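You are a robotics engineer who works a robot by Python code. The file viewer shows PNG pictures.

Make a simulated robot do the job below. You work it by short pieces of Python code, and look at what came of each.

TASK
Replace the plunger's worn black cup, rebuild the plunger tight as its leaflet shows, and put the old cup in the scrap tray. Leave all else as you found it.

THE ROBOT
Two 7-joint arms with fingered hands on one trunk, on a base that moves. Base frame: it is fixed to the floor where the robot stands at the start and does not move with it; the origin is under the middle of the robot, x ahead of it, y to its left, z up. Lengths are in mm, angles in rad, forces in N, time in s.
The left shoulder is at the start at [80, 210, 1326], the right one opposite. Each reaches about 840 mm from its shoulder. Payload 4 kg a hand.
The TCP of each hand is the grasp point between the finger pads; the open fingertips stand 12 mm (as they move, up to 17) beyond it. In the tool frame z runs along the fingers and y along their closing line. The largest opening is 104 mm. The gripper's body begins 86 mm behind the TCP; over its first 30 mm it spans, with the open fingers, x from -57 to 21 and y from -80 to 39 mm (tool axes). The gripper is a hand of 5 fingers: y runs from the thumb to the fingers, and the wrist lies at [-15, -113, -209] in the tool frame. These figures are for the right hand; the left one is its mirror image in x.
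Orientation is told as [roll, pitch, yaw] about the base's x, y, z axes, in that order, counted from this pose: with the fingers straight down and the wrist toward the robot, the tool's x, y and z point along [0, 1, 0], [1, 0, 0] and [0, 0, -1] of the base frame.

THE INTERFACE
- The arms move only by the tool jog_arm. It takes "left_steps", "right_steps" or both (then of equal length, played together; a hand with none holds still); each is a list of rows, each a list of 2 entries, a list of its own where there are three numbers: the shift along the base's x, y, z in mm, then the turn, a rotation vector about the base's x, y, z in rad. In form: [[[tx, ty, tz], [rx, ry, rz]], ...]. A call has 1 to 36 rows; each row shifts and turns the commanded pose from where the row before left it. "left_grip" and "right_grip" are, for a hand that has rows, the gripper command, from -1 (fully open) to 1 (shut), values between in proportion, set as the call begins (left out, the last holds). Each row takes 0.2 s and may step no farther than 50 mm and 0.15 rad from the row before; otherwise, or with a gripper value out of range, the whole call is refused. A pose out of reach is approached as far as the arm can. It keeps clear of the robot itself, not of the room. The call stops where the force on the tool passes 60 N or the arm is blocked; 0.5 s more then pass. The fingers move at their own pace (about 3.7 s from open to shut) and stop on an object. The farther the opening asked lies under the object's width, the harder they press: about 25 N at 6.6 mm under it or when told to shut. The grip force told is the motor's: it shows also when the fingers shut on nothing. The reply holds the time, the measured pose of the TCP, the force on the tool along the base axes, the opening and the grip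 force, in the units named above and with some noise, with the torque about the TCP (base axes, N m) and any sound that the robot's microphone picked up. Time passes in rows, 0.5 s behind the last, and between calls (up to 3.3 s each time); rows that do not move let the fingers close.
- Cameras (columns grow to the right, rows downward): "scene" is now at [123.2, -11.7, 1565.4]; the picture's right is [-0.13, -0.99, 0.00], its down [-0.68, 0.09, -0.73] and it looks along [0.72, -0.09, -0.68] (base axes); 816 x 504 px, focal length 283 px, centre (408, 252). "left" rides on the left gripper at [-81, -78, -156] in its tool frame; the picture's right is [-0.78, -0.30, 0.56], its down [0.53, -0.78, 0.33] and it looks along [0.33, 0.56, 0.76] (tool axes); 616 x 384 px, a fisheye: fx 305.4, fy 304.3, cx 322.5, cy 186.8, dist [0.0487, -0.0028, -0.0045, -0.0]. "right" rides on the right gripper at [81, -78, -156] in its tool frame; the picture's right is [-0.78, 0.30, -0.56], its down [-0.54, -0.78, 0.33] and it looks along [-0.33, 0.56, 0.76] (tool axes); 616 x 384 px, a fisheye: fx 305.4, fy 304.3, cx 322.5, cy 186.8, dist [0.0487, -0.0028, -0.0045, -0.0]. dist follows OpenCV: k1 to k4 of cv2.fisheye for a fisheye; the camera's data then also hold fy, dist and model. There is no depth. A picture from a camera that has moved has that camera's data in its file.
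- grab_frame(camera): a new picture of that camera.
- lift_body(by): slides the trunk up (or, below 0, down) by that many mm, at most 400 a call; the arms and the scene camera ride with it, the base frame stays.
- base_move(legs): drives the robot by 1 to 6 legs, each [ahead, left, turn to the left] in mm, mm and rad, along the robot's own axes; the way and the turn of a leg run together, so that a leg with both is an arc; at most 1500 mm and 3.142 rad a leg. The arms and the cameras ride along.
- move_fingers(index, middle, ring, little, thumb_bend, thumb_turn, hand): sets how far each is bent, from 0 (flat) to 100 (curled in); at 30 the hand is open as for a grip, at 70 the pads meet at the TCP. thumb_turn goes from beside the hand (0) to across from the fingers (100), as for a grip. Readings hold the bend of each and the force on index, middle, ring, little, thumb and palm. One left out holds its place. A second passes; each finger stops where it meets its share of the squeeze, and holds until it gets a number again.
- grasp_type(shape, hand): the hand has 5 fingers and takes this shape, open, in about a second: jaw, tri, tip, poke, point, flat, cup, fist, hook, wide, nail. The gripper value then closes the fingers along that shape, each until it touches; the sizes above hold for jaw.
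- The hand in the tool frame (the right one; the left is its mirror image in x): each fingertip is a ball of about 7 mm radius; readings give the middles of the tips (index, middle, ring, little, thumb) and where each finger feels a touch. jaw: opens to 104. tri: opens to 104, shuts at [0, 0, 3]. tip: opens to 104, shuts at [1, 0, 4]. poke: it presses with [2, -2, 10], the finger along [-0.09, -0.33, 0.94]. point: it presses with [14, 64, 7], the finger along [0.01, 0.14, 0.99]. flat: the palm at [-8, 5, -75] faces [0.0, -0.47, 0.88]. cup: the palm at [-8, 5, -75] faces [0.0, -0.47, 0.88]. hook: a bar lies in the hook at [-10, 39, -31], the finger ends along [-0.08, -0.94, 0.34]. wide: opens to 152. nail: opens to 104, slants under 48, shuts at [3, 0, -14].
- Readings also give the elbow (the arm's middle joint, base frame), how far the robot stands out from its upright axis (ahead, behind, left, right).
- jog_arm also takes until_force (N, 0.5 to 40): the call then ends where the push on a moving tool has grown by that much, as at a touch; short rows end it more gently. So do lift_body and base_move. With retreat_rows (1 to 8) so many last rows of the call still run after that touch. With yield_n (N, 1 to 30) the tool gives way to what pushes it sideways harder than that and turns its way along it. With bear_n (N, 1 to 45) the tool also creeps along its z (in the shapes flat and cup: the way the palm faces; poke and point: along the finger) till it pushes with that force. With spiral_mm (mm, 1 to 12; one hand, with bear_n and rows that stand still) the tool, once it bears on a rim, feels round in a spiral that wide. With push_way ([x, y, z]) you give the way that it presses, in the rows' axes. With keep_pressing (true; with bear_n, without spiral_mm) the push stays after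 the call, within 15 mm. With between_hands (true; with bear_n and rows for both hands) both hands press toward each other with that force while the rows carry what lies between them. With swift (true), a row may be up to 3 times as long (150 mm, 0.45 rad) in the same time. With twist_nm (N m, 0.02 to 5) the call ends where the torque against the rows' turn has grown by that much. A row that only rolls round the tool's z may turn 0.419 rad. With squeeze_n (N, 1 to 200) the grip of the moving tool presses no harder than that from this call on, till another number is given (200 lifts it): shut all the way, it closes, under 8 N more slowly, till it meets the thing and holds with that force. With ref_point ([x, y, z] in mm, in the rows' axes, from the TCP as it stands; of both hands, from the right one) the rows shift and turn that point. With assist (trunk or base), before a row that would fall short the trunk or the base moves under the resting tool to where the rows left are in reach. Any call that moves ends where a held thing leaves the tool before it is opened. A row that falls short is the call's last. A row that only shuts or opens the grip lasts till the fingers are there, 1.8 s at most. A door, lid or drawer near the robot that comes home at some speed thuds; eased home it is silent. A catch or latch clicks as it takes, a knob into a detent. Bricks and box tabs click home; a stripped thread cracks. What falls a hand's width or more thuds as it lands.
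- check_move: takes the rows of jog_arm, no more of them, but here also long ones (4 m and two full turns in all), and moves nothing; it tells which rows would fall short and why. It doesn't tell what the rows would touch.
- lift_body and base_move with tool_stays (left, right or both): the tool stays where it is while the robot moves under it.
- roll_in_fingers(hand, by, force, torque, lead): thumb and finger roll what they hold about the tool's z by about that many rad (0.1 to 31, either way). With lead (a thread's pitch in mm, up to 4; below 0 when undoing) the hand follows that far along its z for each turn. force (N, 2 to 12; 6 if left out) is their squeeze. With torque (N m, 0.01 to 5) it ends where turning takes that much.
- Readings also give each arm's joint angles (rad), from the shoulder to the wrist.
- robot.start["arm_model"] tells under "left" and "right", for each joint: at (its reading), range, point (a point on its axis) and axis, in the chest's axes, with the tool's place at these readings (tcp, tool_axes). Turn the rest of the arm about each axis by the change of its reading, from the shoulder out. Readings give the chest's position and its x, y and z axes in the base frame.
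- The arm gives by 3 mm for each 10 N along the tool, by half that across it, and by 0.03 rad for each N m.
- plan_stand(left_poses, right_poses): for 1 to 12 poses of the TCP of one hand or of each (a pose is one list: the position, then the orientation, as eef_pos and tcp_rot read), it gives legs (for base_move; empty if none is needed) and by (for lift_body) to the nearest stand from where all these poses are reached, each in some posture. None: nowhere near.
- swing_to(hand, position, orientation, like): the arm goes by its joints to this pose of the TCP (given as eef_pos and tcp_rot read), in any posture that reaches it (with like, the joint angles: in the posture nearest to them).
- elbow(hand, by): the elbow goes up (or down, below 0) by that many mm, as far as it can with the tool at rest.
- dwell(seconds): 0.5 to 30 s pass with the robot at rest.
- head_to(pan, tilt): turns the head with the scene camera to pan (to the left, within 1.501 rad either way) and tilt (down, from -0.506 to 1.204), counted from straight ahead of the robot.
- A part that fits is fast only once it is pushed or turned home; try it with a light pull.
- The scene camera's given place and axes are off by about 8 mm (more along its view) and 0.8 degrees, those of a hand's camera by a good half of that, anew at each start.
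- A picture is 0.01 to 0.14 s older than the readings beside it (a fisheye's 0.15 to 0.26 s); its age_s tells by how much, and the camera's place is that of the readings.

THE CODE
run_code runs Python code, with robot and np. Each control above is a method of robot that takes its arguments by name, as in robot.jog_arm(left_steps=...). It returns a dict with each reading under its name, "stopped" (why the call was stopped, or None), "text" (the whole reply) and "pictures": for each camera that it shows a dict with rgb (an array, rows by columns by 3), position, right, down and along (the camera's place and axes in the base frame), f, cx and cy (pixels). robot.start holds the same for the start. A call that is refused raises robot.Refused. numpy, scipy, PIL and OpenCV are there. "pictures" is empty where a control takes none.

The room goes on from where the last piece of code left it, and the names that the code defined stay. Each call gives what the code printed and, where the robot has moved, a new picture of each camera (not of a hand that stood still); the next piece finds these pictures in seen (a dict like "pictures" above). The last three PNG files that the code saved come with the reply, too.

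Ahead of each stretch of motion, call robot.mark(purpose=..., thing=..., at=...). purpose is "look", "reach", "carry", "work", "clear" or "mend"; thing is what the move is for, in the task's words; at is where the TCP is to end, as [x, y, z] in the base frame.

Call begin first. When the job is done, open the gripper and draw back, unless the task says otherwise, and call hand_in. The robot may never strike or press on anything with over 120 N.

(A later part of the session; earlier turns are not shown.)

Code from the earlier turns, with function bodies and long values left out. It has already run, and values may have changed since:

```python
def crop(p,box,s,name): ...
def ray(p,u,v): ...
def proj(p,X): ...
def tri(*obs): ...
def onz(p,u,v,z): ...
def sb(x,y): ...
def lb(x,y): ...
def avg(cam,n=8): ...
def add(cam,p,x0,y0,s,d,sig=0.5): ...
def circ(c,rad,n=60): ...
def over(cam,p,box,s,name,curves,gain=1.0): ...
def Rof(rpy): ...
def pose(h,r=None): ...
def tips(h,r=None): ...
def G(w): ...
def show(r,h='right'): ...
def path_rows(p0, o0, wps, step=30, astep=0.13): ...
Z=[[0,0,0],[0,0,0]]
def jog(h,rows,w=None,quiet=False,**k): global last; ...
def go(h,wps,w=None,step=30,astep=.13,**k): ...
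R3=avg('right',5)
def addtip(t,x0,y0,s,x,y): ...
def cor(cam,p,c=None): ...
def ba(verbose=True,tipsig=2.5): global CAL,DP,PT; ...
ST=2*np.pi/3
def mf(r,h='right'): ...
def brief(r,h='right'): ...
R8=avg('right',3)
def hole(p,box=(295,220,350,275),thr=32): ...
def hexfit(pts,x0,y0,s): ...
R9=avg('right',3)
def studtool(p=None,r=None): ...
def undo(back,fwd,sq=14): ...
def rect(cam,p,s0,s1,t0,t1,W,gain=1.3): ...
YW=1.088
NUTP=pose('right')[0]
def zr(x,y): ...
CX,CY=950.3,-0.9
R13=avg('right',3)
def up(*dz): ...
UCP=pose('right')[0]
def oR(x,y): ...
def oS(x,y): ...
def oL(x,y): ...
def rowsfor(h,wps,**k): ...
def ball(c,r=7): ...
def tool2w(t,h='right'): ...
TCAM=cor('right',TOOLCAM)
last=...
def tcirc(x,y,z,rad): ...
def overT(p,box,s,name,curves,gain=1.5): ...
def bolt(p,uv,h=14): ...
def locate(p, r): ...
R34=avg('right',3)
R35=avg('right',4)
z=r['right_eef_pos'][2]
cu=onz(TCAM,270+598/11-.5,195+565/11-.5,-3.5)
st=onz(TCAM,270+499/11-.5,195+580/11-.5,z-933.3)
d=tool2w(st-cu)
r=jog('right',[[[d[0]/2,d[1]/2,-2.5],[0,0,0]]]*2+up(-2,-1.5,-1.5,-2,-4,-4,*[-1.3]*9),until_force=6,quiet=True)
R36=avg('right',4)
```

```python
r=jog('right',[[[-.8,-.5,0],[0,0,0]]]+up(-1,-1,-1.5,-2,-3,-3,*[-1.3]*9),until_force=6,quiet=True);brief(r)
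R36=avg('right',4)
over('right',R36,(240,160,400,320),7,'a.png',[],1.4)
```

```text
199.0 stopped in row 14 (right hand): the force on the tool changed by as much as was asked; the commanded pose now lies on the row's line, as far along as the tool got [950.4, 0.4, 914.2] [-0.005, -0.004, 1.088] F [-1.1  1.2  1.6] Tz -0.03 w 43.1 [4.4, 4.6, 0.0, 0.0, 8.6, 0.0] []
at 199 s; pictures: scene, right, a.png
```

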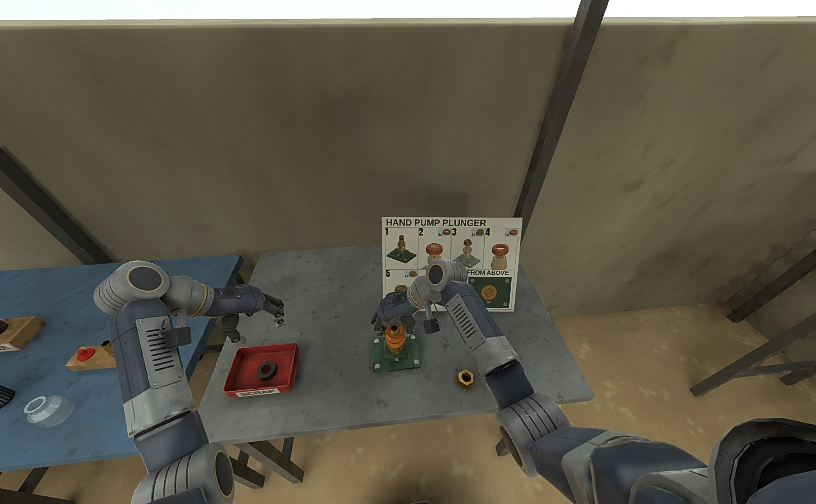

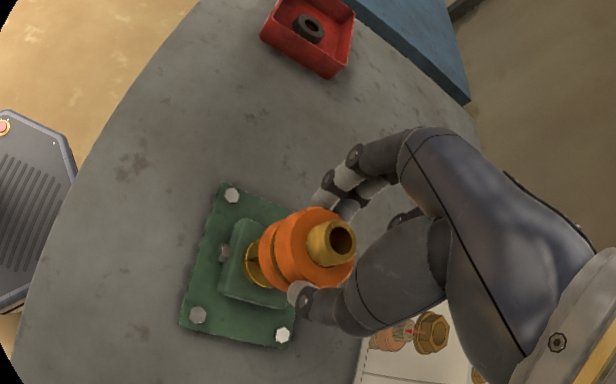

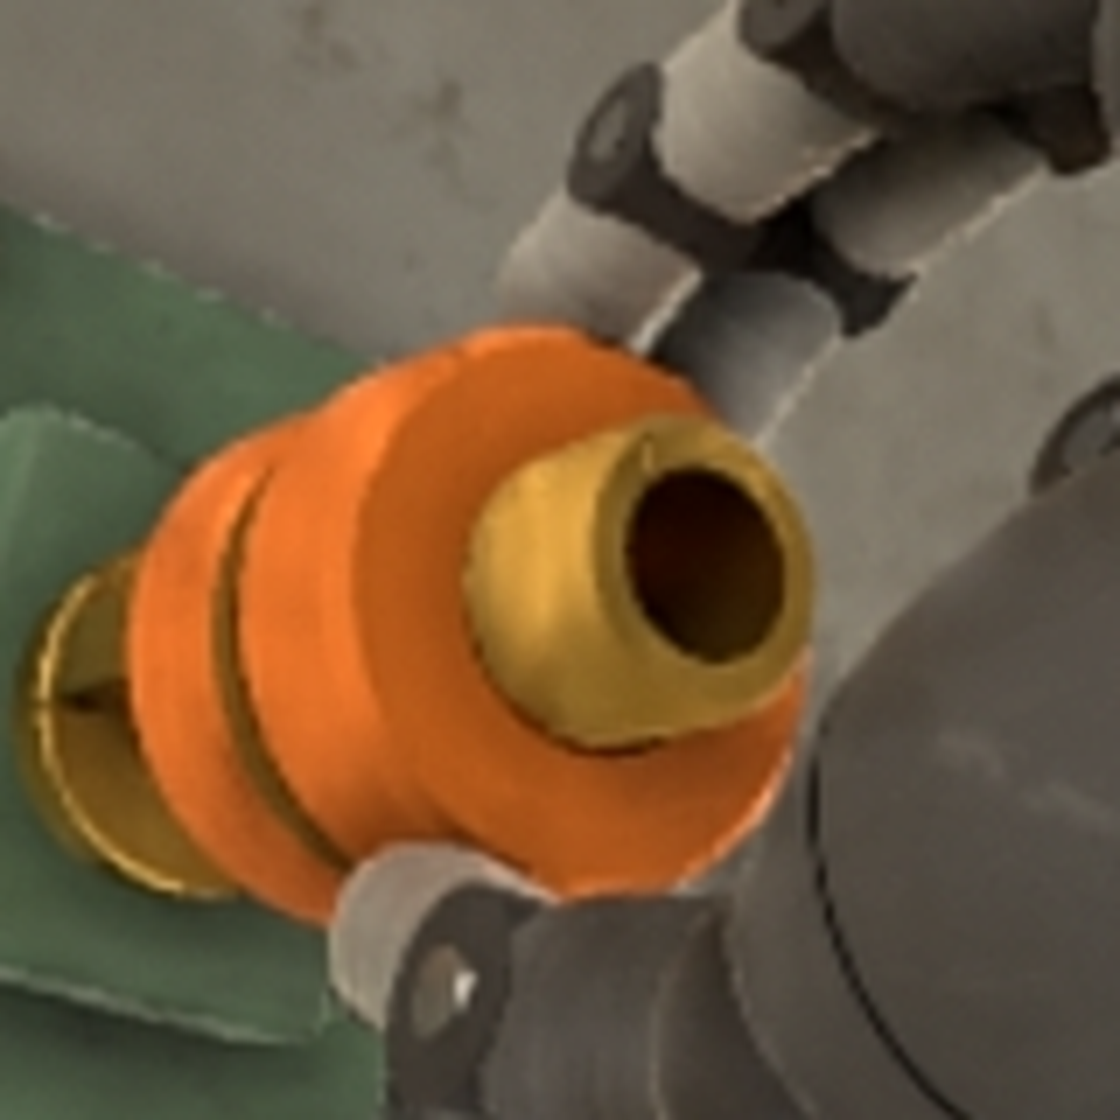

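```python
robot.mark(purpose='clear',thing="upper cup",at=[CX,CY,914])
r=jog('right',[Z],w=60,quiet=True);brief(r)
robot.mark(purpose='reach',thing="plunger's nut",at=list(NUTP))
r=go('right',[([CX,CY+1,950],YW),([925,-24,962],YW),([845,-108,920],YW),([NUTP[0],NUTP[1],872],YW-.03),([NUTP[0]-.5,NUTP[1]-.6,838],YW-.03)],quiet=True);brief(r)
R37=avg('right',3);z=r['right_eef_pos'][2]
def thex(x,y,z,a):
    c=np.array([[x+20.8*np.cos(a+k*np.pi/3),y+20.8*np.sin(a+k*np.pi/3),z] for k in range(7)]);return np.vstack([np.linspace(c[k],c[k+1],12) for k in range(6)])
overT(R37,(240,170,380,310),7,'a.png',[tcirc(0,0,z-817.3,13),thex(0,0,z-817.3,0)])
over('right',R37,(390,25,520,135),8,'b.png',[],1.4)
```

```text
200.5 None [950.5, 0.9, 913.9] [-0.006, 0.005, 1.088] F [-0.89  0.42  0.84] Tz 0.01 w 60.0 [0.0, 0.0, 0.0, 0.0, 0.0, 0.1] []
203.3 None [808.9, -142.8, 838.6] [0.005, -0.001, 1.058] F [ 0.3 -0.4  0. ] Tz -0.04 w 60.1 [0.0, 0.1, 0.0, 0.1, 0.0, 0.1] []
at 203 s; pictures: scene, right, a.png, b.png
```

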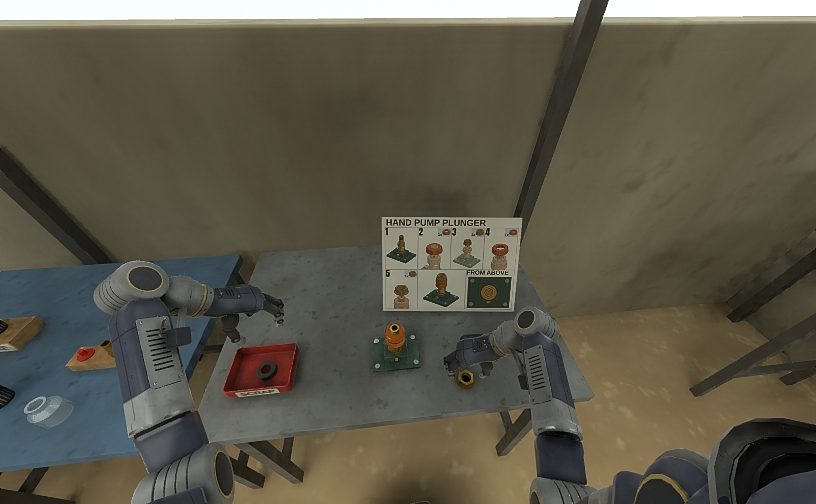

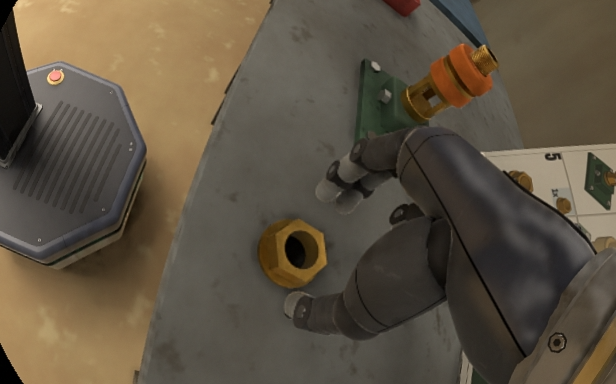

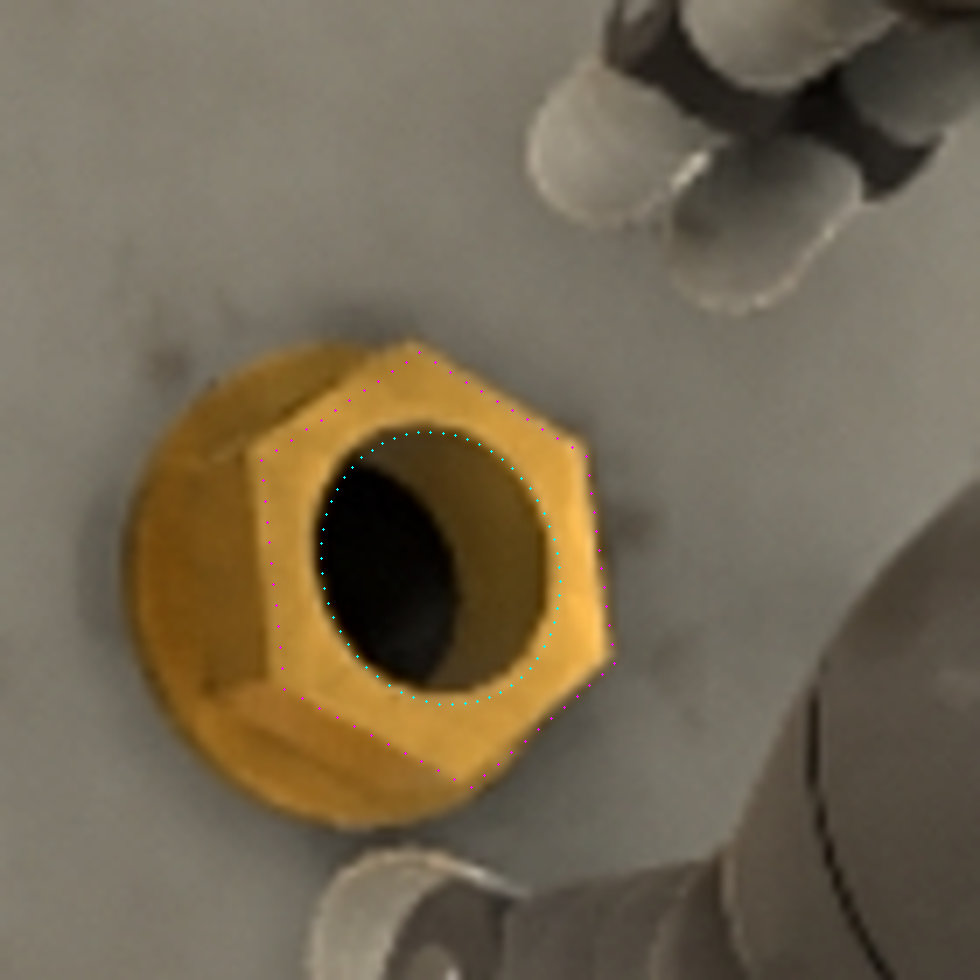

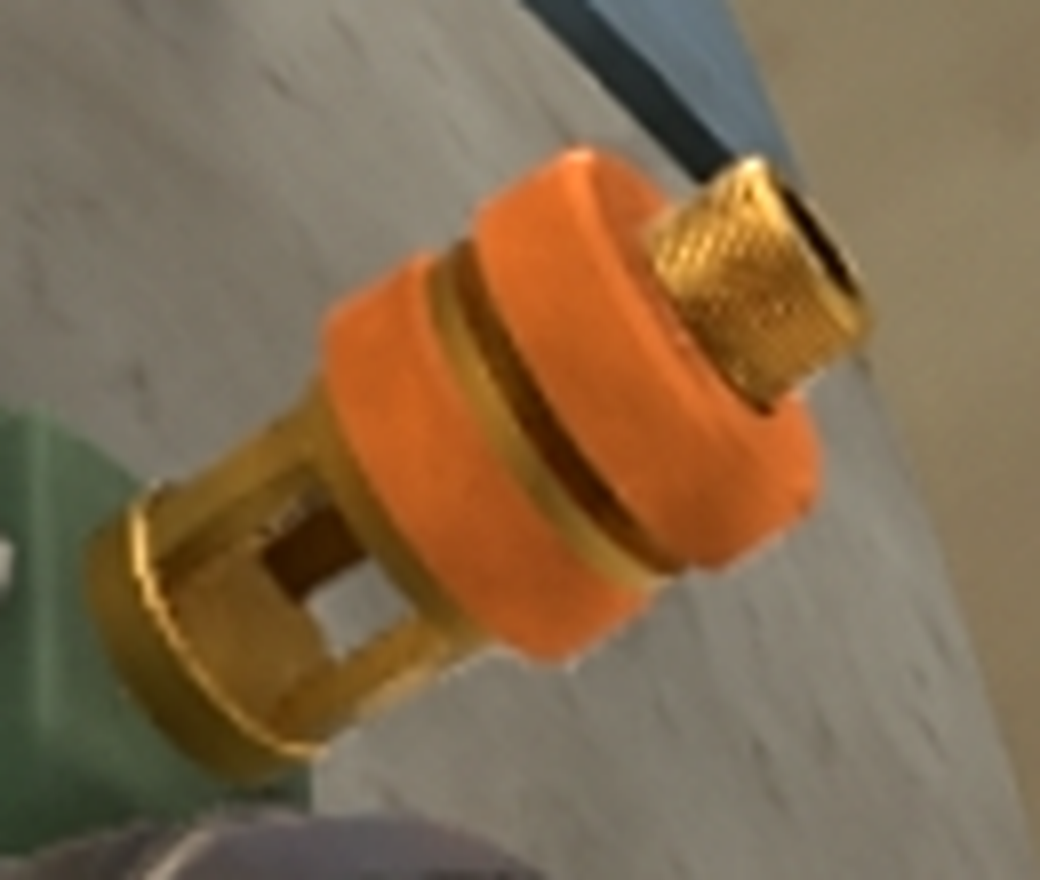

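```python
r=jog('right',[[[-.2,.3,-7],[-.002,0,0]],[[-.1,.3,-10],[-.002,0,0]],[[0,0,-4.3],[0,0,0]]],w=50,quiet=True);brief(r)
r=jog('right',[Z,Z],w=0,squeeze_n=14,quiet=True);brief(r);zg=r['right_eef_pos'][2]
R38=avg('right',4)
over('right',R38,(410,20,535,125),8,'b.png',[],1.5)
robot.mark(purpose='carry',thing="plunger's nut",at=[CX,CY,942])
r=go('right',[(NUTP+[0,0,55],YW),([850,-100,940],YW),([928,-22,976],YW),([CX+.5,CY+.3,972],YW),([CX+.5,CY+.3,954.5],YW)],step=26,quiet=True);brief(r)
R39=avg('right',4);z=r['right_eef_pos'][2]
overT(R39,(230,195,370,305),8,'a.png',[tcirc(.5,0,-.5,12.7),tcirc(.5,0,15,12.7),tcirc(.5,0,z-933.3,11.3),tcirc(.5,0,z-902,25.7),thex(.5,0,-.5,0)])
```

```text
204.2 None [808.4, -141.0, 818.0] [0.005, -0.001, 1.058] F [ 1.   0.1 -0.6] Tz 0.04 w 48.8 [0.0, 0.0, 0.0, 0.1, 0.0, 0.0] []
206.1 None [808.4, -140.6, 817.8] [0.005, -0.002, 1.058] F [0.04 0.03 0.2 ] Tz 0.02 w 31.2 [7.7, 5.5, 0.0, 0.1, 13.8, 0.0] []
209.1 None [951.4, -2.0, 952.8] [0.0, 0.002, 1.083] F [ 0.   1.3 -1. ] Tz 0.03 w 30.7 [7.1, 5.7, 0.1, 0.1, 12.9, 0.1] []
at 209 s; pictures: scene, right, b.png, a.png
```

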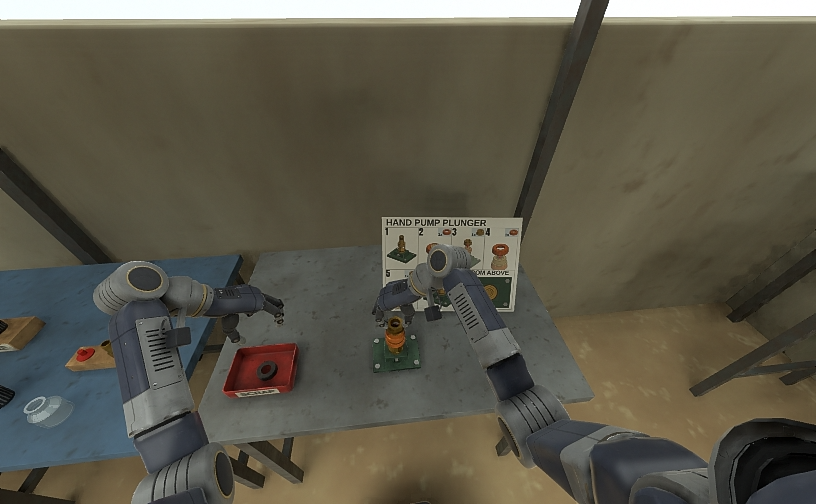

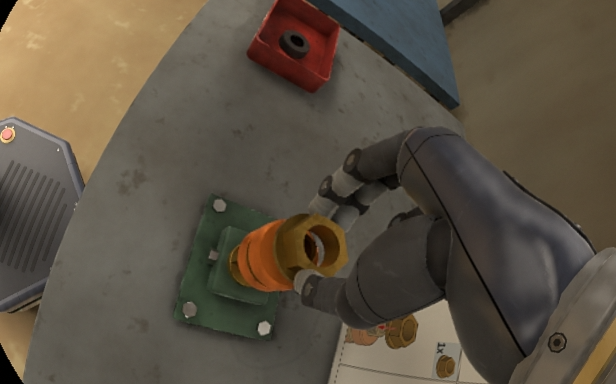

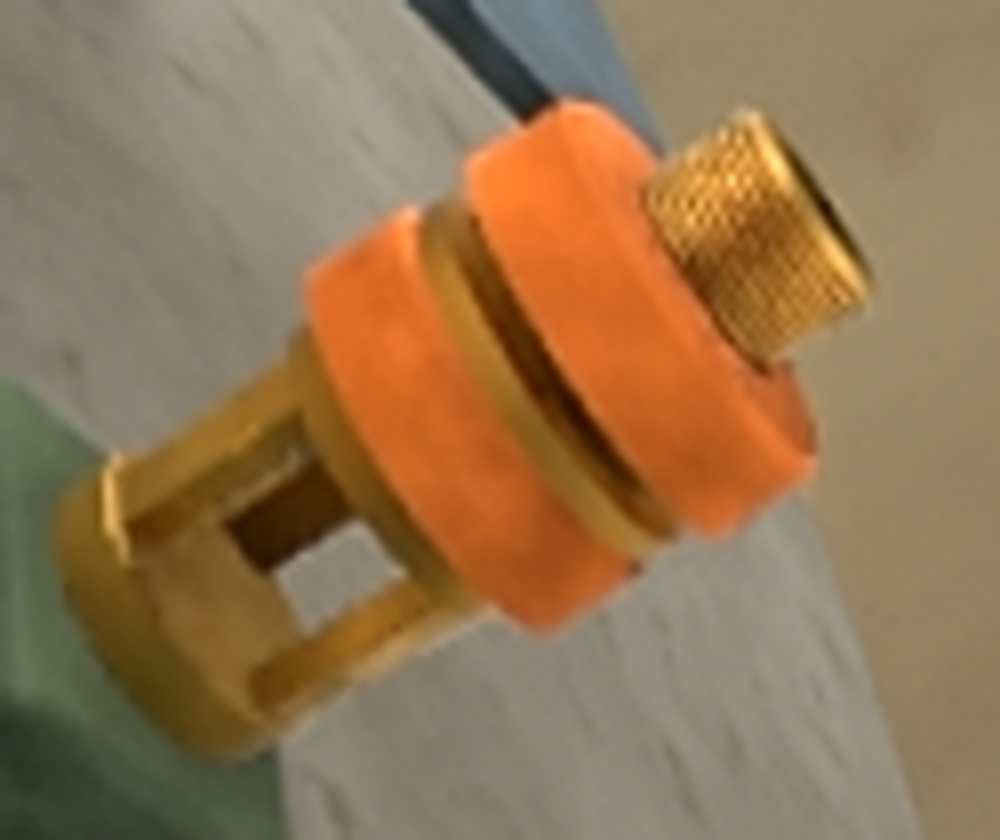

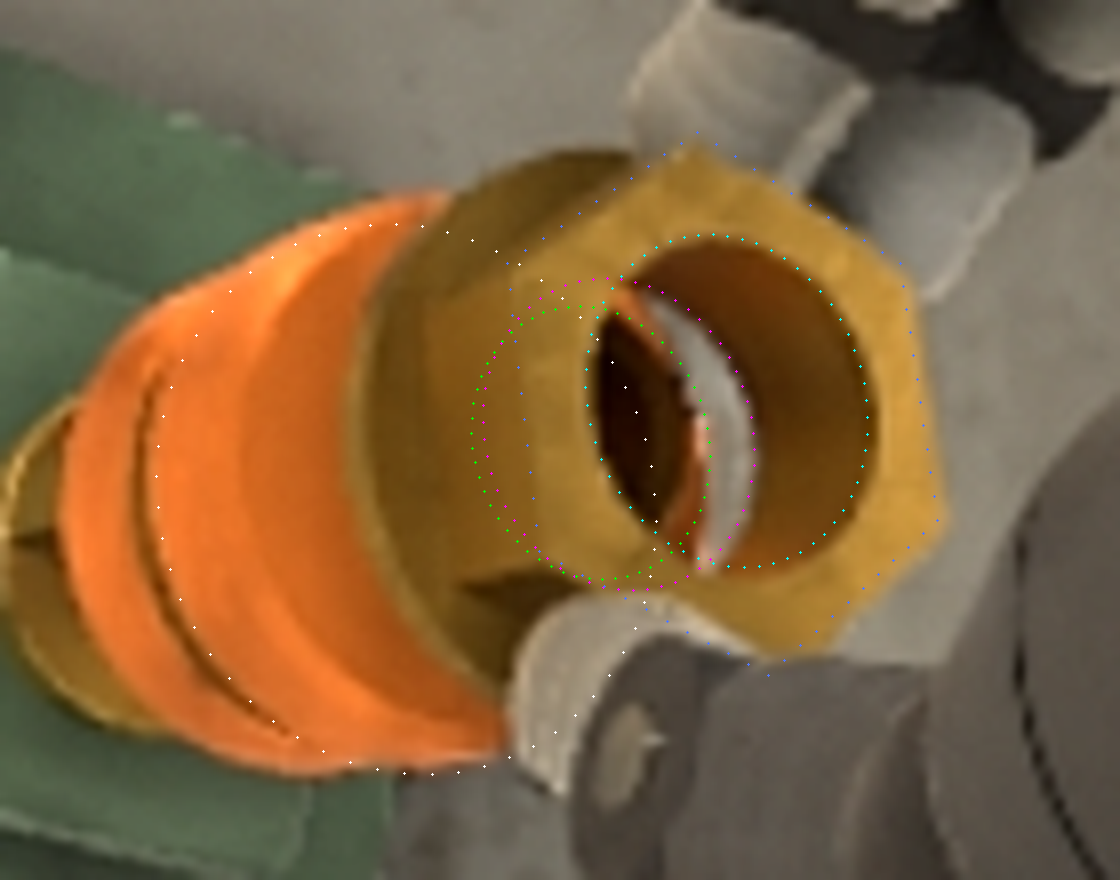

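```python
r=jog('right',[[[-1.4,1.0,-.7],[0,0,0]]]+up(*[-1.3]*12),until_force=4,quiet=True);brief(r)
R40=avg('right',4);z=r['right_eef_pos'][2]
over('right',R40,(240,190,380,310),8,'a.png',[],1.4)
```

```text
212.4 stopped in row 13 (right hand): the force on the tool changed by as much as was asked; the commanded pose now lies on the row's line, as far along as the tool got [950.5, -0.3, 939.5] [-0.002, 0.0, 1.083] F [0.1 0.5 0.1] Tz -0.01 w 30.7 [8.0, 6.5, 0.0, 0.0, 13.3, 0.0] []
at 212 s; pictures: scene, right, a.png
```

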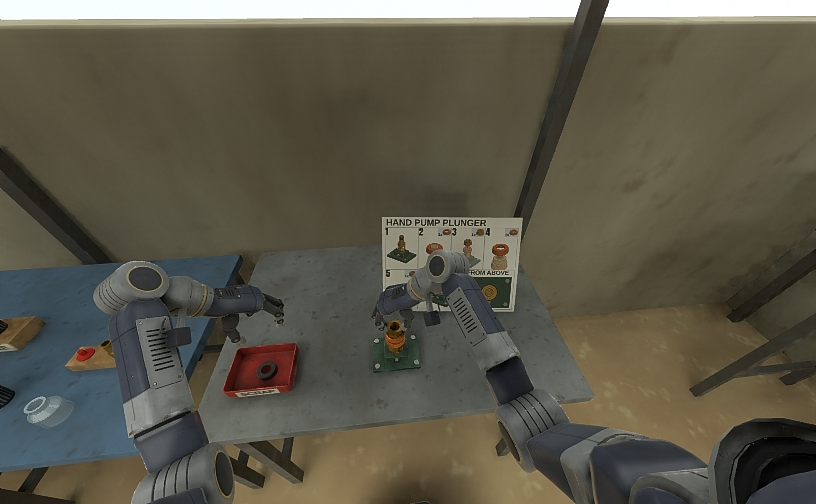

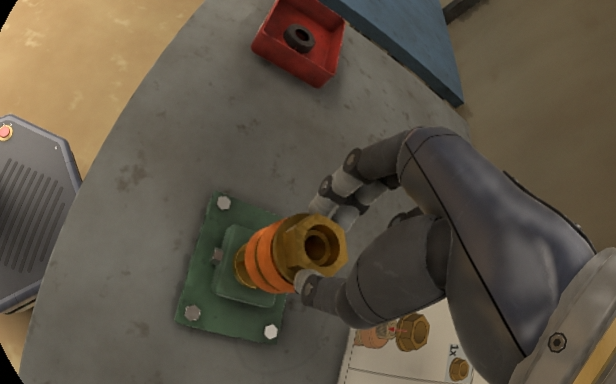

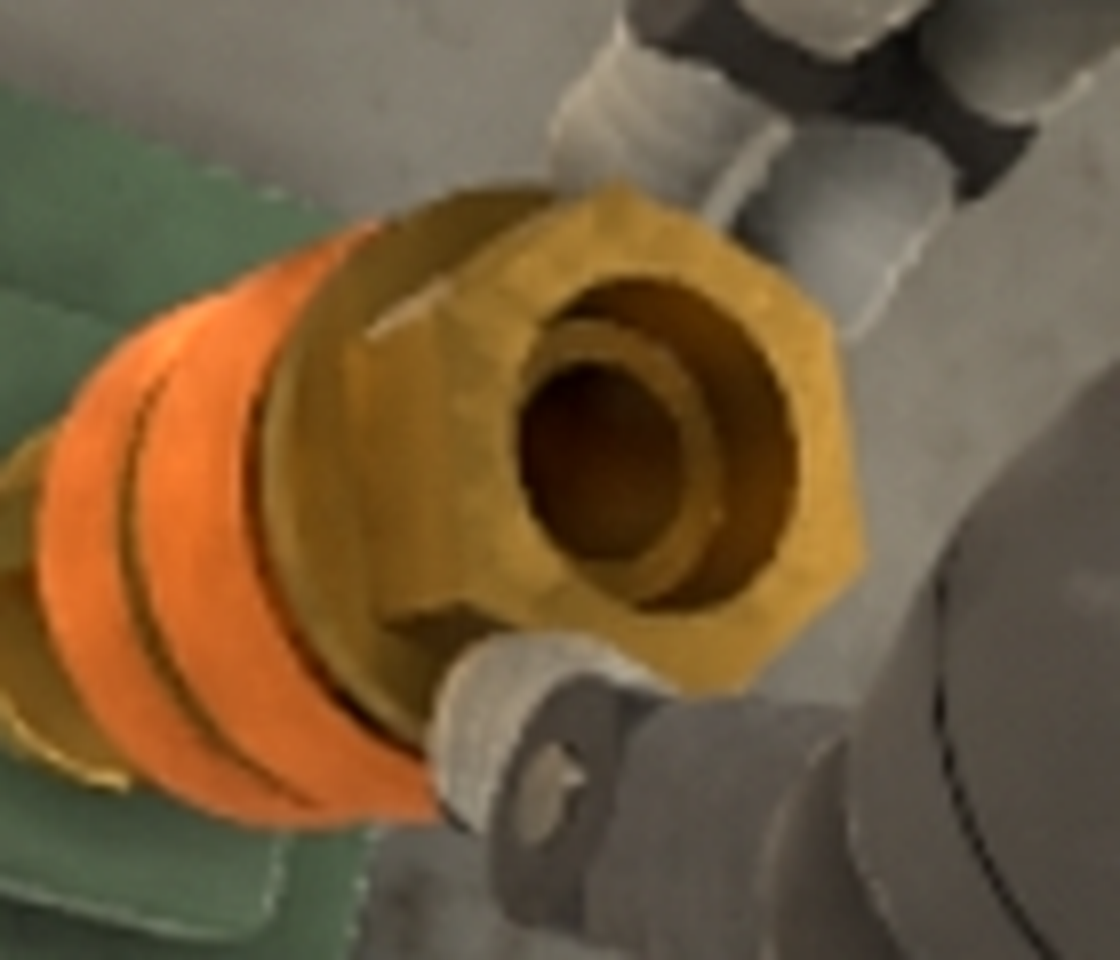

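```python
robot.mark(purpose='work',thing="plunger's nut",at=[CX,CY,934.5])
r=jog('right',[[[-1.0/7,-0.8/7,-1.0],[0,0,-ST/12]]]+[[[-1.0/7,-0.8/7,-0.1],[0,0,-ST*11/72]]]*6+[Z,Z],twist_nm=0.35,quiet=True);show(r)
TIN=120
R41=avg('right',4)
over('right',R41,(240,190,380,310),8,'a.png',[],1.4)
```

```text
t 214.5 stop None pos [949.7, -0.9, 940.8] rot [-0.004, 0.002, -1.008] F [1.7, 2.6, 1.7] T [0.01, -0.01, 0.04] w 29.7 gf 14.3 [6.7, 5.6, 0.1, 0.0, 13.8, 0.1]
    left_mean force [0.16, -0.23, -0.09]
    right_mean force [0.58, 2.24, 0.79]
    right_touch [[8.4, 17.5, 3.8], [-9.5, 18.0, 3.4], None, None, [1.3, -18.5, 2.6]]
    right joints allow a turn about the tool's z of [1.571, -3.491]
at 214 s; pictures: scene, right, a.png
```

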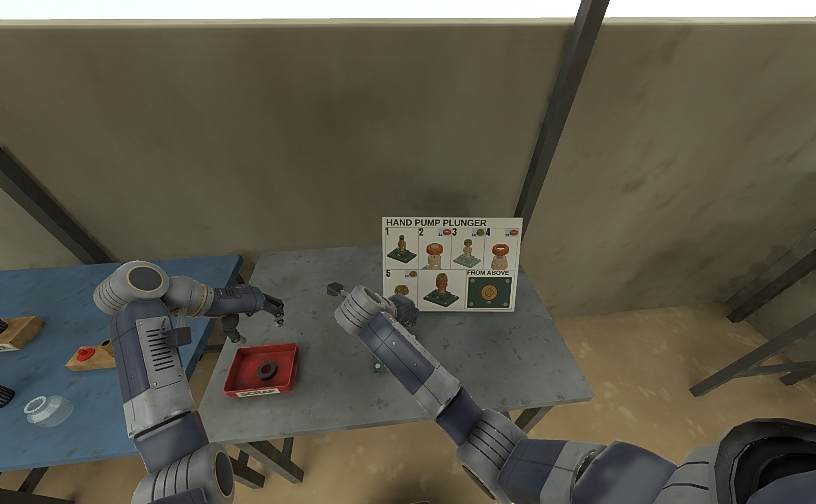

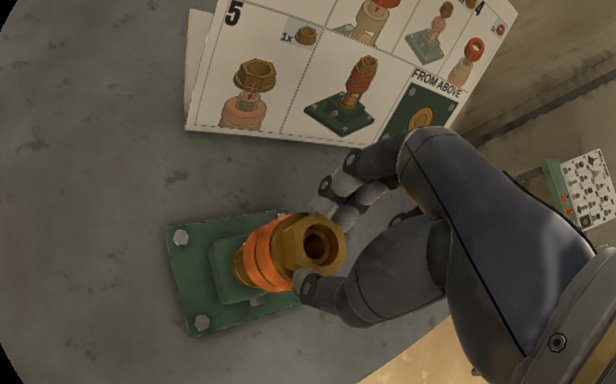

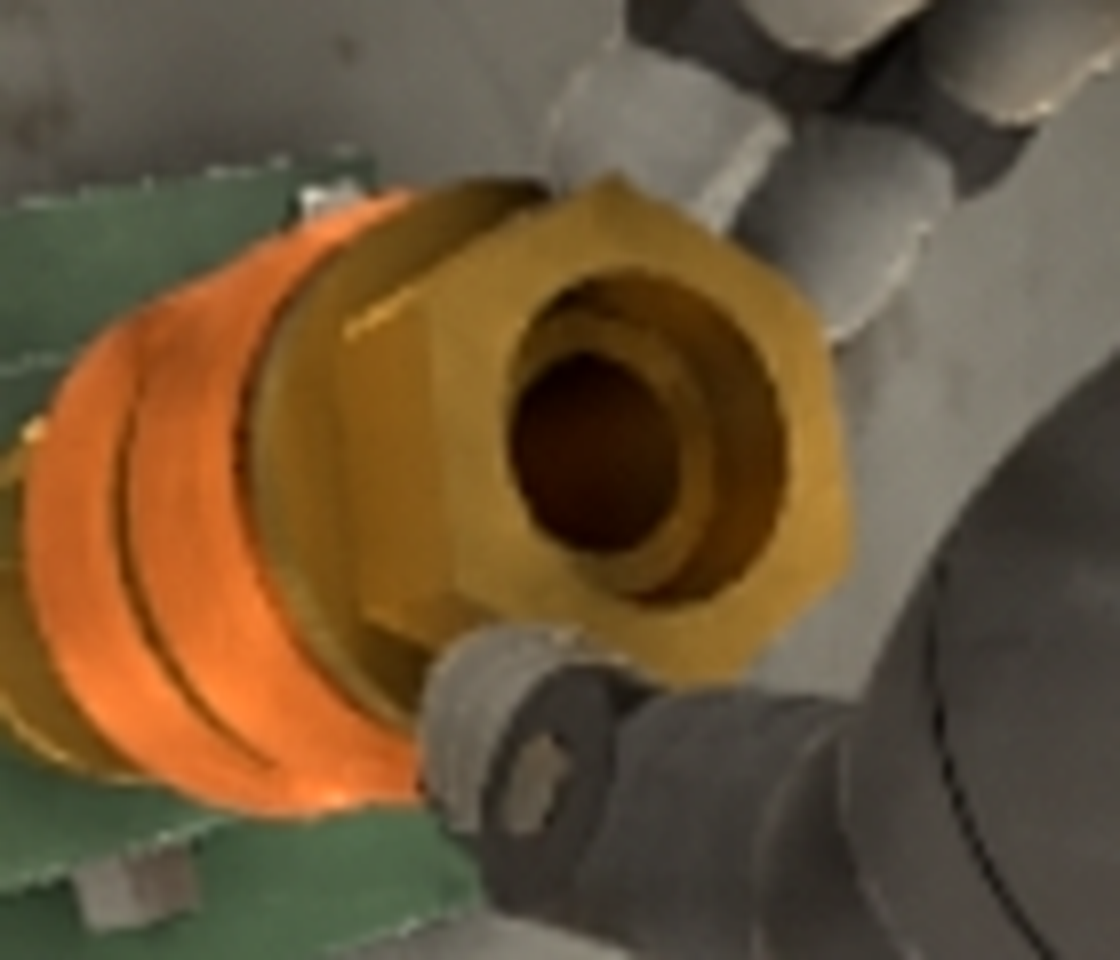

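```python
def studtool(p=None,r=None):
    r=r or last;p=p or avg('right',2);uv,a=hole(p,thr=27)
    t=onz(TCAM,*uv,r['right_eef_pos'][2]-933.3);print('  stud uv',uv.round(1),'area',a,'tool',t);return t
def doup(back,fwd,sq=14,tw=0.3):
    r=jog('right',[Z],w=47,quiet=True)
    if r['right_grip_width']<43: brief(r);raise Exception('not open')
    r=jog('right',[[list(np.array(back)/6),[0,0,ST/6]]]*6,quiet=True);brief(r);studtool()
    r=jog('right',[Z],w=0,quiet=True,squeeze_n=sq);brief(r)
    r=jog('right',[[list(np.array(fwd)/6),[0,0,-ST/6]]]*6+[Z,Z],twist_nm=tw,quiet=True);brief(r);studtool()
    return r
back=[1.0,0.8,1.1];fwd=[-.7,-.2,-1.6]
for i in range(3):
    r=doup(back,fwd);TIN+=120
    if r['stopped'] or np.linalg.norm(mf(r))>7: break
    back=[.7,.2,1.1]
print(TIN)
R41=avg('right',4)
over('right',R41,(240,190,380,310),8,'a.png',[],1.4)
```

```text
217.7 None [949.8, -1.0, 939.7] [-0.008, 0.004, 1.085] F [-0.5  0.3 -0.1] Tz -0.01 w 47.2 [0.1, 0.0, 0.0, 0.0, 0.0, 0.0] []
  stud uv [314.1 244. ] area 399.625 tool [1.4 1.1 6.4]
219.2 None [949.7, -0.8, 939.8] [-0.005, 0.004, 1.085] F [0.56 0.4  0.12] Tz 0.01 w 31.0 [7.2, 6.2, 0.0, 0.0, 12.3, 0.1] []
221.0 None [949.7, 0.1, 939.4] [-0.007, 0.0, -1.007] F [-0.3   0.04  1.69] Tz 0.06 w 31.0 [6.9, 6.0, 0.0, 0.0, 13.8, 0.1] []
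  stud uv [316.4 246.2] area 423.8125 tool [-0.4  0.5  6.1]
225.0 None [950.4, -2.1, 939.0] [-0.008, -0.002, 1.086] F [ 0.5  0.2 -1.1] Tz 0.02 w 46.5 [0.1, 0.0, 0.1, 0.0, 0.1, 0.1] []
  stud uv [314.1 245.4] area 388.9375 tool [ 1.4 -0.   5.7]
226.6 None [950.7, -1.1, 939.2] [-0.008, -0.002, 1.086] F [0.53 0.92 0.1 ] Tz 0.0 w 31.8 [7.5, 6.6, 0.0, 0.0, 12.6, 0.0] []
228.6 None [950.7, -0.8, 938.5] [-0.01, -0.002, -1.009] F [-1.2  -0.68  0.82] Tz 0.03 w 31.1 [6.9, 6.5, 0.0, 0.0, 13.5, 0.1] []
  stud uv [316.4 247. ] area 427.375 tool [-0.2 -0.4  5.2]
231.8 None [951.0, -0.5, 938.2] [-0.005, 0.001, 1.093] F [0.  0.4 0.4] Tz -0.01 w 46.4 [0.0, 0.1, 0.0, 0.0, 0.1, 0.0] []
  stud uv [314.7 244.1] area 380.4375 tool [1.8 0.6 4.9]
233.3 None [951.2, -1.0, 936.4] [-0.003, 0.005, 1.086] F [0.82 0.91 0.29] Tz 0.01 w 31.8 [6.9, 7.7, 0.1, 0.1, 12.3, 0.0] []
235.1 None [949.8, -0.6, 936.6] [-0.007, -0.001, -1.007] F [-0.21 -2.28  0.74] Tz 0.12 w 30.7 [7.0, 8.8, 0.0, 0.1, 12.5, 0.0] []
  stud uv [317.5 246.9] area 436.125 tool [ 0.1 -0.8  3.3]
480
at 235 s; pictures: scene, right, a.png
```

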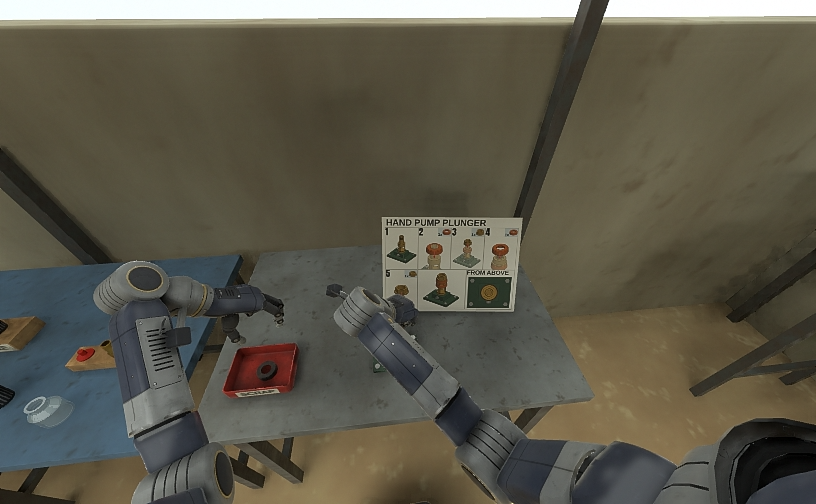

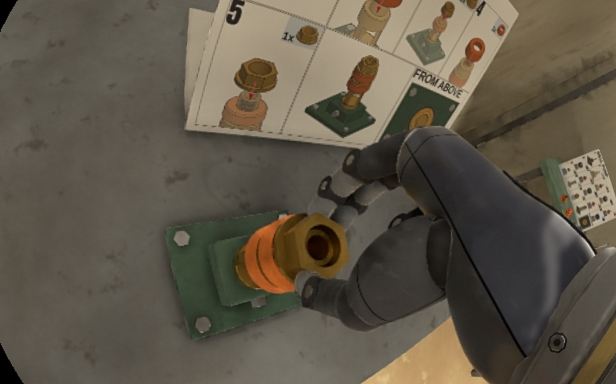

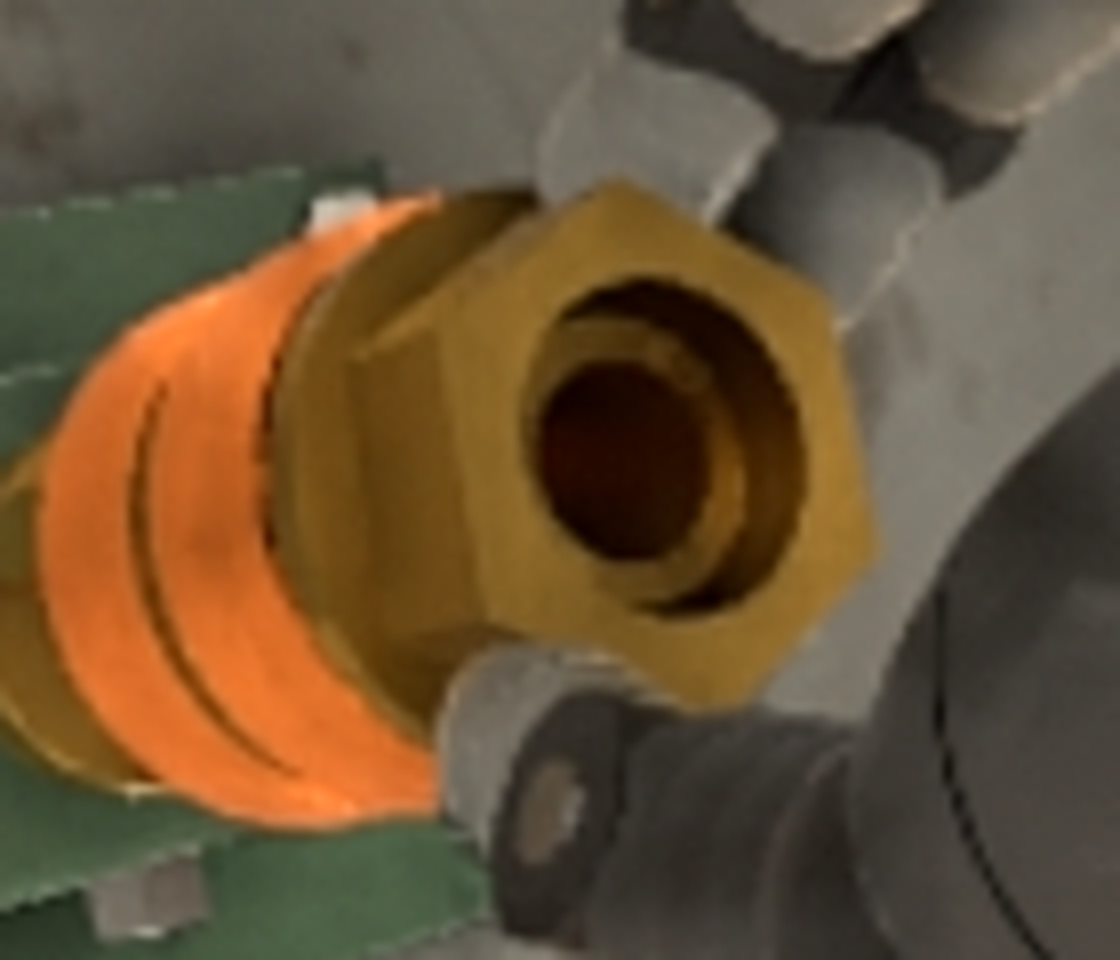

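```python
from scipy.ndimage import map_coordinates, gaussian_filter
from scipy.optimize import minimize
def hexauto(p,z=0.):
    im=p['rgb'].astype(float);g=gaussian_filter((im[...,0]-im[...,2])/(im.sum(2)+20),.6);lum=gaussian_filter(np.log(im[...,0]+10),.6)
    def samp(G_,X): uv=proj(TCAM,X);return map_coordinates(G_,[uv[:,1],uv[:,0]],order=1)
    def sc(a):
        c=np.array([[a[0]+20.8*np.cos(a[2]+k*np.pi/3),a[1]+20.8*np.sin(a[2]+k*np.pi/3),z] for k in range(7)]);s=0
        for k,(t0,t1) in{1:(.1,.9),2:(.05,.95),3:(.05,.55)}.items():
            X=c[k]+np.linspace(t0,t1,14)[:,None]*(c[k+1]-c[k]);an=a[2]+(k+.5)*np.pi/3;n=np.array([np.cos(an),np.sin(an),0])*.7
            s+=np.mean(samp(g,X-n)-samp(g,X+n))
        s+=np.mean(samp(lum,circ([a[0],a[1],z],13.3))-samp(lum,circ([a[0],a[1],z],12.1)))
        return -s
    b=min((minimize(sc,[x,y,t],method='Nelder-Mead',options=dict(initial_simplex=np.array([x,y,t])+np.vstack([np.zeros(3),np.diag([.7,.7,.06])]))) for x in(-1,1.5) for y in(-1,1) for t in(-.3,0,.3)),key=lambda m:m.fun)
    print('  hex',b.x[:2].round(1),'deg',np.degrees(b.x[2]).round(1),'score',round(-b.fun,2));return b.x
for q,z in((R3,3),(R9,1),(R13,0),(R8,1),(R40,-1),(R41,-1.5)): hexauto(q,z)
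```

```text
hex [-0.4 -0.1] deg 0.5 score 0.87
  hex [-3.1 -0.2] deg -2.0 score 0.77
  hex [ 0.4 -1. ] deg 8.2 score 0.93
  hex [-2.3 -0.3] deg 13.4 score 0.76
  hex [-0.2 -0.2] deg 0.7 score 0.85
  hex [-0.6 -0.2] deg -3.8 score 0.88
at 235 s; pictures: none, as the robot has not moved
```

```python
def doup(back,fwd,extra=0.015,sq=14,tw=0.3,ang=ST+.015):
    r=jog('right',[Z],w=47,quiet=True)
    if r['right_grip_width']<43: brief(r);raise Exception('not open')
    r=jog('right',[[list(np.array(back)/6),[0,0,(ST+extra)/6]]]*6,quiet=True);brief(r);p=avg('right',2);studtool(p);hx=hexauto(p,-1)
    if abs(hx[2])>.2: raise Exception('hex not square')
    r=jog('right',[Z],w=0,quiet=True,squeeze_n=sq)
    r=jog('right',[[list(np.array(fwd)/6),[0,0,-ang/6]]]*6+[Z,Z],twist_nm=tw,quiet=True);brief(r);p=avg('right',2);studtool(p);hexauto(p,-1)
    return r
back=[.4,0.3,1.3];fwd=[-.6,-.6,-1.6];ex=.07
for i in range(5):
    r=doup(back,fwd,ex);TIN+=120
    if r['stopped'] or np.linalg.norm(mf(r))>7: break
    back=[.6,.6,1.15];ex=.015
print(TIN)
R41=avg('right',4)
over('right',R41,(240,190,380,310),8,'a.png',[],1.4)
```

```text
238.3 None [951.1, -0.8, 936.5] [-0.004, 0.001, 1.155] F [ 0.7 -0.3 -0.1] Tz 0.0 w 47.1 [0.0, 0.0, 0.0, 0.0, 0.0, 0.0] []
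  stud uv [315.  244.1] area 408.25 tool [ 2.4 -0.1  3.2]
  hex [1. 1.] deg 2.4 score 0.83
241.6 None [948.3, -1.9, 937.1] [-0.006, -0.004, -0.954] F [ 0.76 -1.21  3.27] Tz 0.03 w 30.5 [7.7, 8.0, 0.0, 0.0, 13.4, 0.0] []
  stud uv [317.6 246.5] area 435.5 tool [-0.1 -0.3  3.8]
  hex [-0.7 -0. ] deg -0.3 score 0.84
244.8 None [949.6, 0.7, 934.6] [-0.011, -0.002, 1.16] F [ 0.4 -0.6  0.4] Tz -0.01 w 48.1 [0.0, 0.1, 0.0, 0.0, 0.1, 0.0] []
  stud uv [317.  244.8] area 420.75 tool [ 2.  -0.7  1.3]
  hex [0. 1.] deg 3.2 score 0.82
249.0 None [950.1, -0.5, 935.2] [-0.005, 0.0, -0.953] F [ 0.82  0.2  -0.05] Tz 0.01 w 32.3 [7.5, 4.9, 0.0, 0.1, 11.7, 0.0] []
  stud uv [318.2 245.4] area 426.5625 tool [ 0.8 -0.4  1.9]
  hex [-0.6  0.7] deg 2.4 score 0.74
252.2 None [949.5, -1.0, 937.7] [-0.004, 0.001, 1.161] F [-0.9 -0.3  0.5] Tz -0.03 w 47.5 [0.0, 0.0, 0.0, 0.0, 0.1, 0.0] []
  stud uv [316.2 241.9] area 341.875 tool [1.6 2.1 4.4]
  hex [0.6 1.4] deg 2.3 score 0.85
255.5 None [949.0, -0.2, 935.5] [-0.005, -0.002, -0.955] F [ 0.02 -0.07  1.97] Tz 0.05 w 30.5 [7.0, 7.3, 0.0, 0.0, 13.7, 0.0] []
  stud uv [318.3 245.8] area 412.1875 tool [ 0.4 -0.4  2.2]
  hex [-0.5  0.2] deg -0.0 score 0.81
258.7 None [950.0, -0.4, 936.4] [-0.004, 0.0, 1.157] F [-0.3  0.6  0.6] Tz 0.03 w 46.4 [0.0, 0.0, 0.1, 0.0, 0.0, 0.1] []
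  stud uv [317.7 245.1] area 396.8125 tool [0.5 0.1 3.1]
  hex [0.  0.4] deg 1.6 score 0.8
262.1 None [950.5, -1.7, 935.8] [-0.003, -0.003, -0.958] F [1.94 1.42 2.3 ] Tz 0.04 w 30.1 [6.7, 7.2, 0.1, 0.1, 14.1, 0.1] []
  stud uv [318.2 246.4] area 427.1875 tool [ 0.2 -0.7  2.5]
  hex [-0.1 -0.5] deg 1.0 score 0.82
265.7 None [949.8, -0.6, 935.1] [-0.004, 0.001, 1.159] F [-0.2 -0.4 -0.9] Tz 0.02 w 46.4 [0.0, 0.1, 0.1, 0.1, 0.0, 0.0] []
  stud uv [319.8 244.3] area 400.625 tool [0.  0.7 1.8]
  hex [-0.8  1.5] deg 1.9 score 0.8
269.1 None [950.7, -1.1, 934.2] [-0.005, -0.002, -0.955] F [0.81 1.17 1.54] Tz 0.07 w 31.5 [7.3, 6.0, 0.0, 0.0, 13.8, 0.0] []
  stud uv [319.8 245.8] area 408.9375 tool [ 0.1 -0.6  0.9]
  hex [-0.9  0.3] deg 1.9 score 0.73
1080
at 269 s; pictures: scene, right, a.png
```

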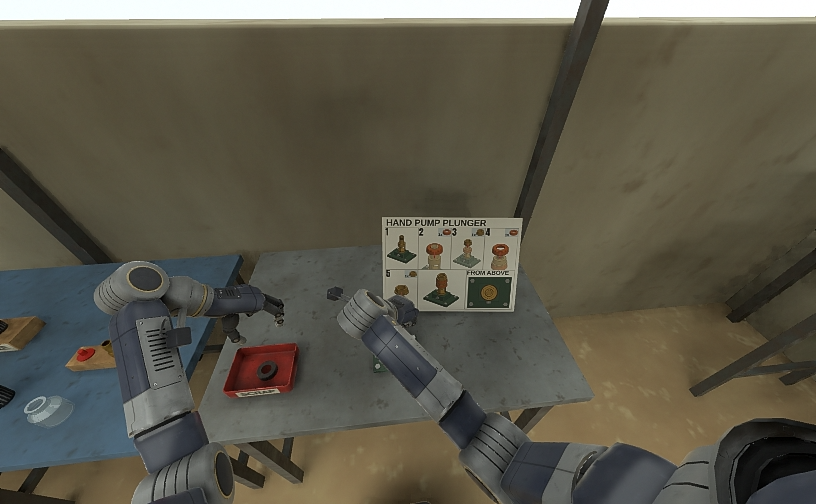

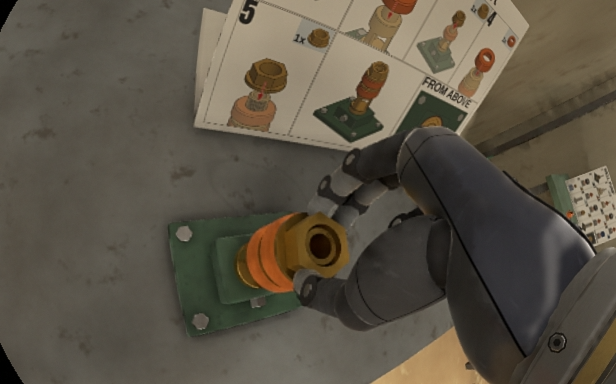

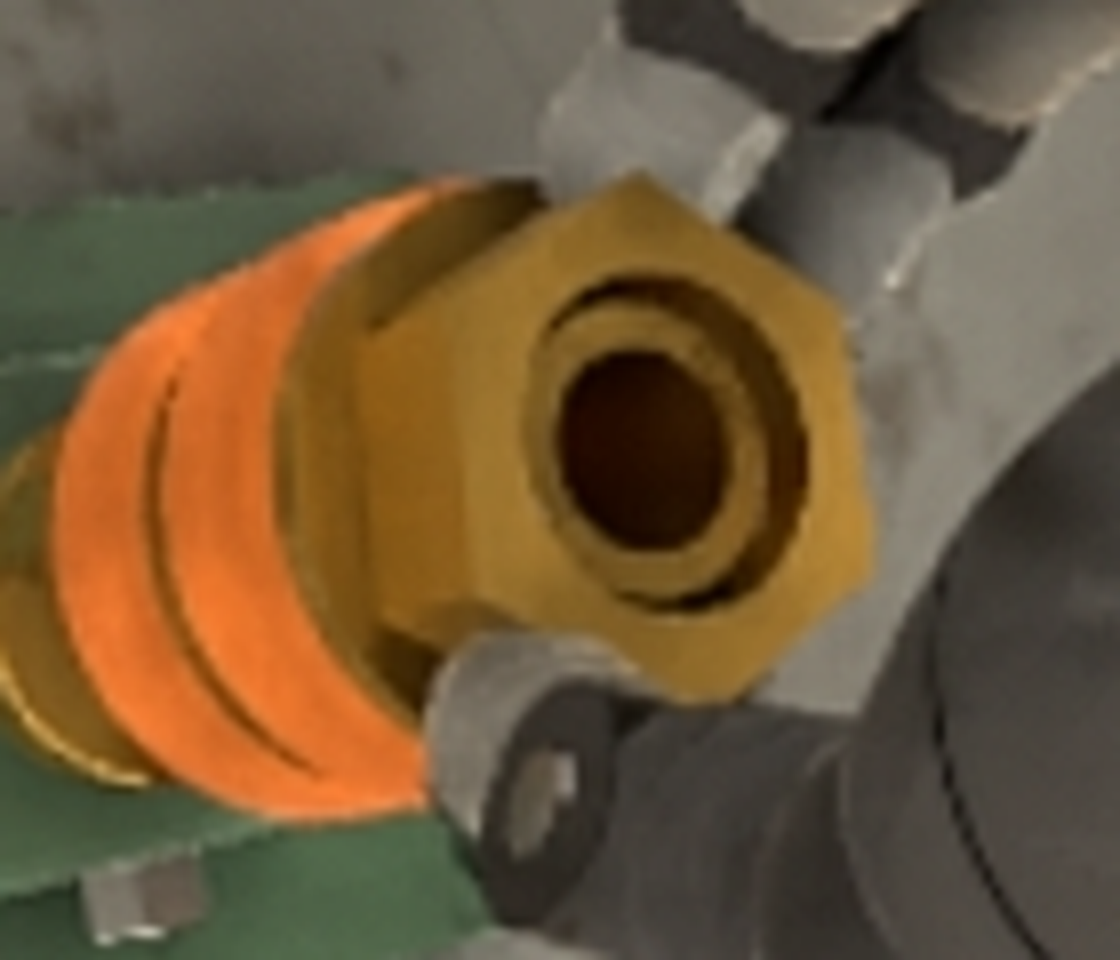

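```python
back=[.8,.8,1.7];fwd=[-.5,-.6,-1.6]
for i in range(2):
    r=doup(back,fwd,0.005);TIN+=120
    if r['stopped'] or np.linalg.norm(mf(r))>7: break
    back=[.5,.6,1.15]
print(TIN)
R41=avg('right',4)
over('right',R41,(240,190,380,310),8,'a.png',[],1.4)
```

```text
272.3 None [949.9, -1.1, 935.3] [-0.011, -0.002, 1.148] F [-0.4 -0.5  0. ] Tz 0.01 w 47.1 [0.1, 0.0, 0.0, 0.0, 0.0, 0.1] []
  stud uv [318.4 243.4] area 392.375 tool [1.  0.9 2. ]
  hex [0.6 1.1] deg -0.4 score 0.89
275.6 None [950.7, -0.6, 934.6] [-0.002, -0.004, -0.967] F [0.9  2.88 1.07] Tz 0.02 w 29.8 [7.5, 5.4, 0.0, 0.0, 14.1, 0.0] []
  stud uv [319.4 246. ] area 411.1875 tool [ 0.2 -0.7  1.3]
  hex [-0.2 -0.3] deg 0.7 score 0.78
279.7 None [949.8, -0.8, 935.4] [-0.009, 0.004, 1.135] F [-0.5 -0.5  0.7] Tz -0.03 w 47.4 [0.0, 0.0, 0.1, 0.0, 0.0, 0.1] []
  stud uv [318.9 243.7] area 401.1875 tool [0.5 0.9 2.1]
  hex [0.5 0.8] deg 1.4 score 0.88
283.0 None [949.0, -0.9, 935.1] [-0.007, 0.0, -0.971] F [0.09 1.66 2.36] Tz 0.04 w 31.8 [5.7, 6.6, 0.0, 0.1, 13.8, 0.0] []
  stud uv [319.  244.5] area 398.5 tool [0.5 0.4 1.8]
  hex [0.8 0.1] deg -0.5 score 0.85
1320
at 283 s; pictures: scene, a.png
```

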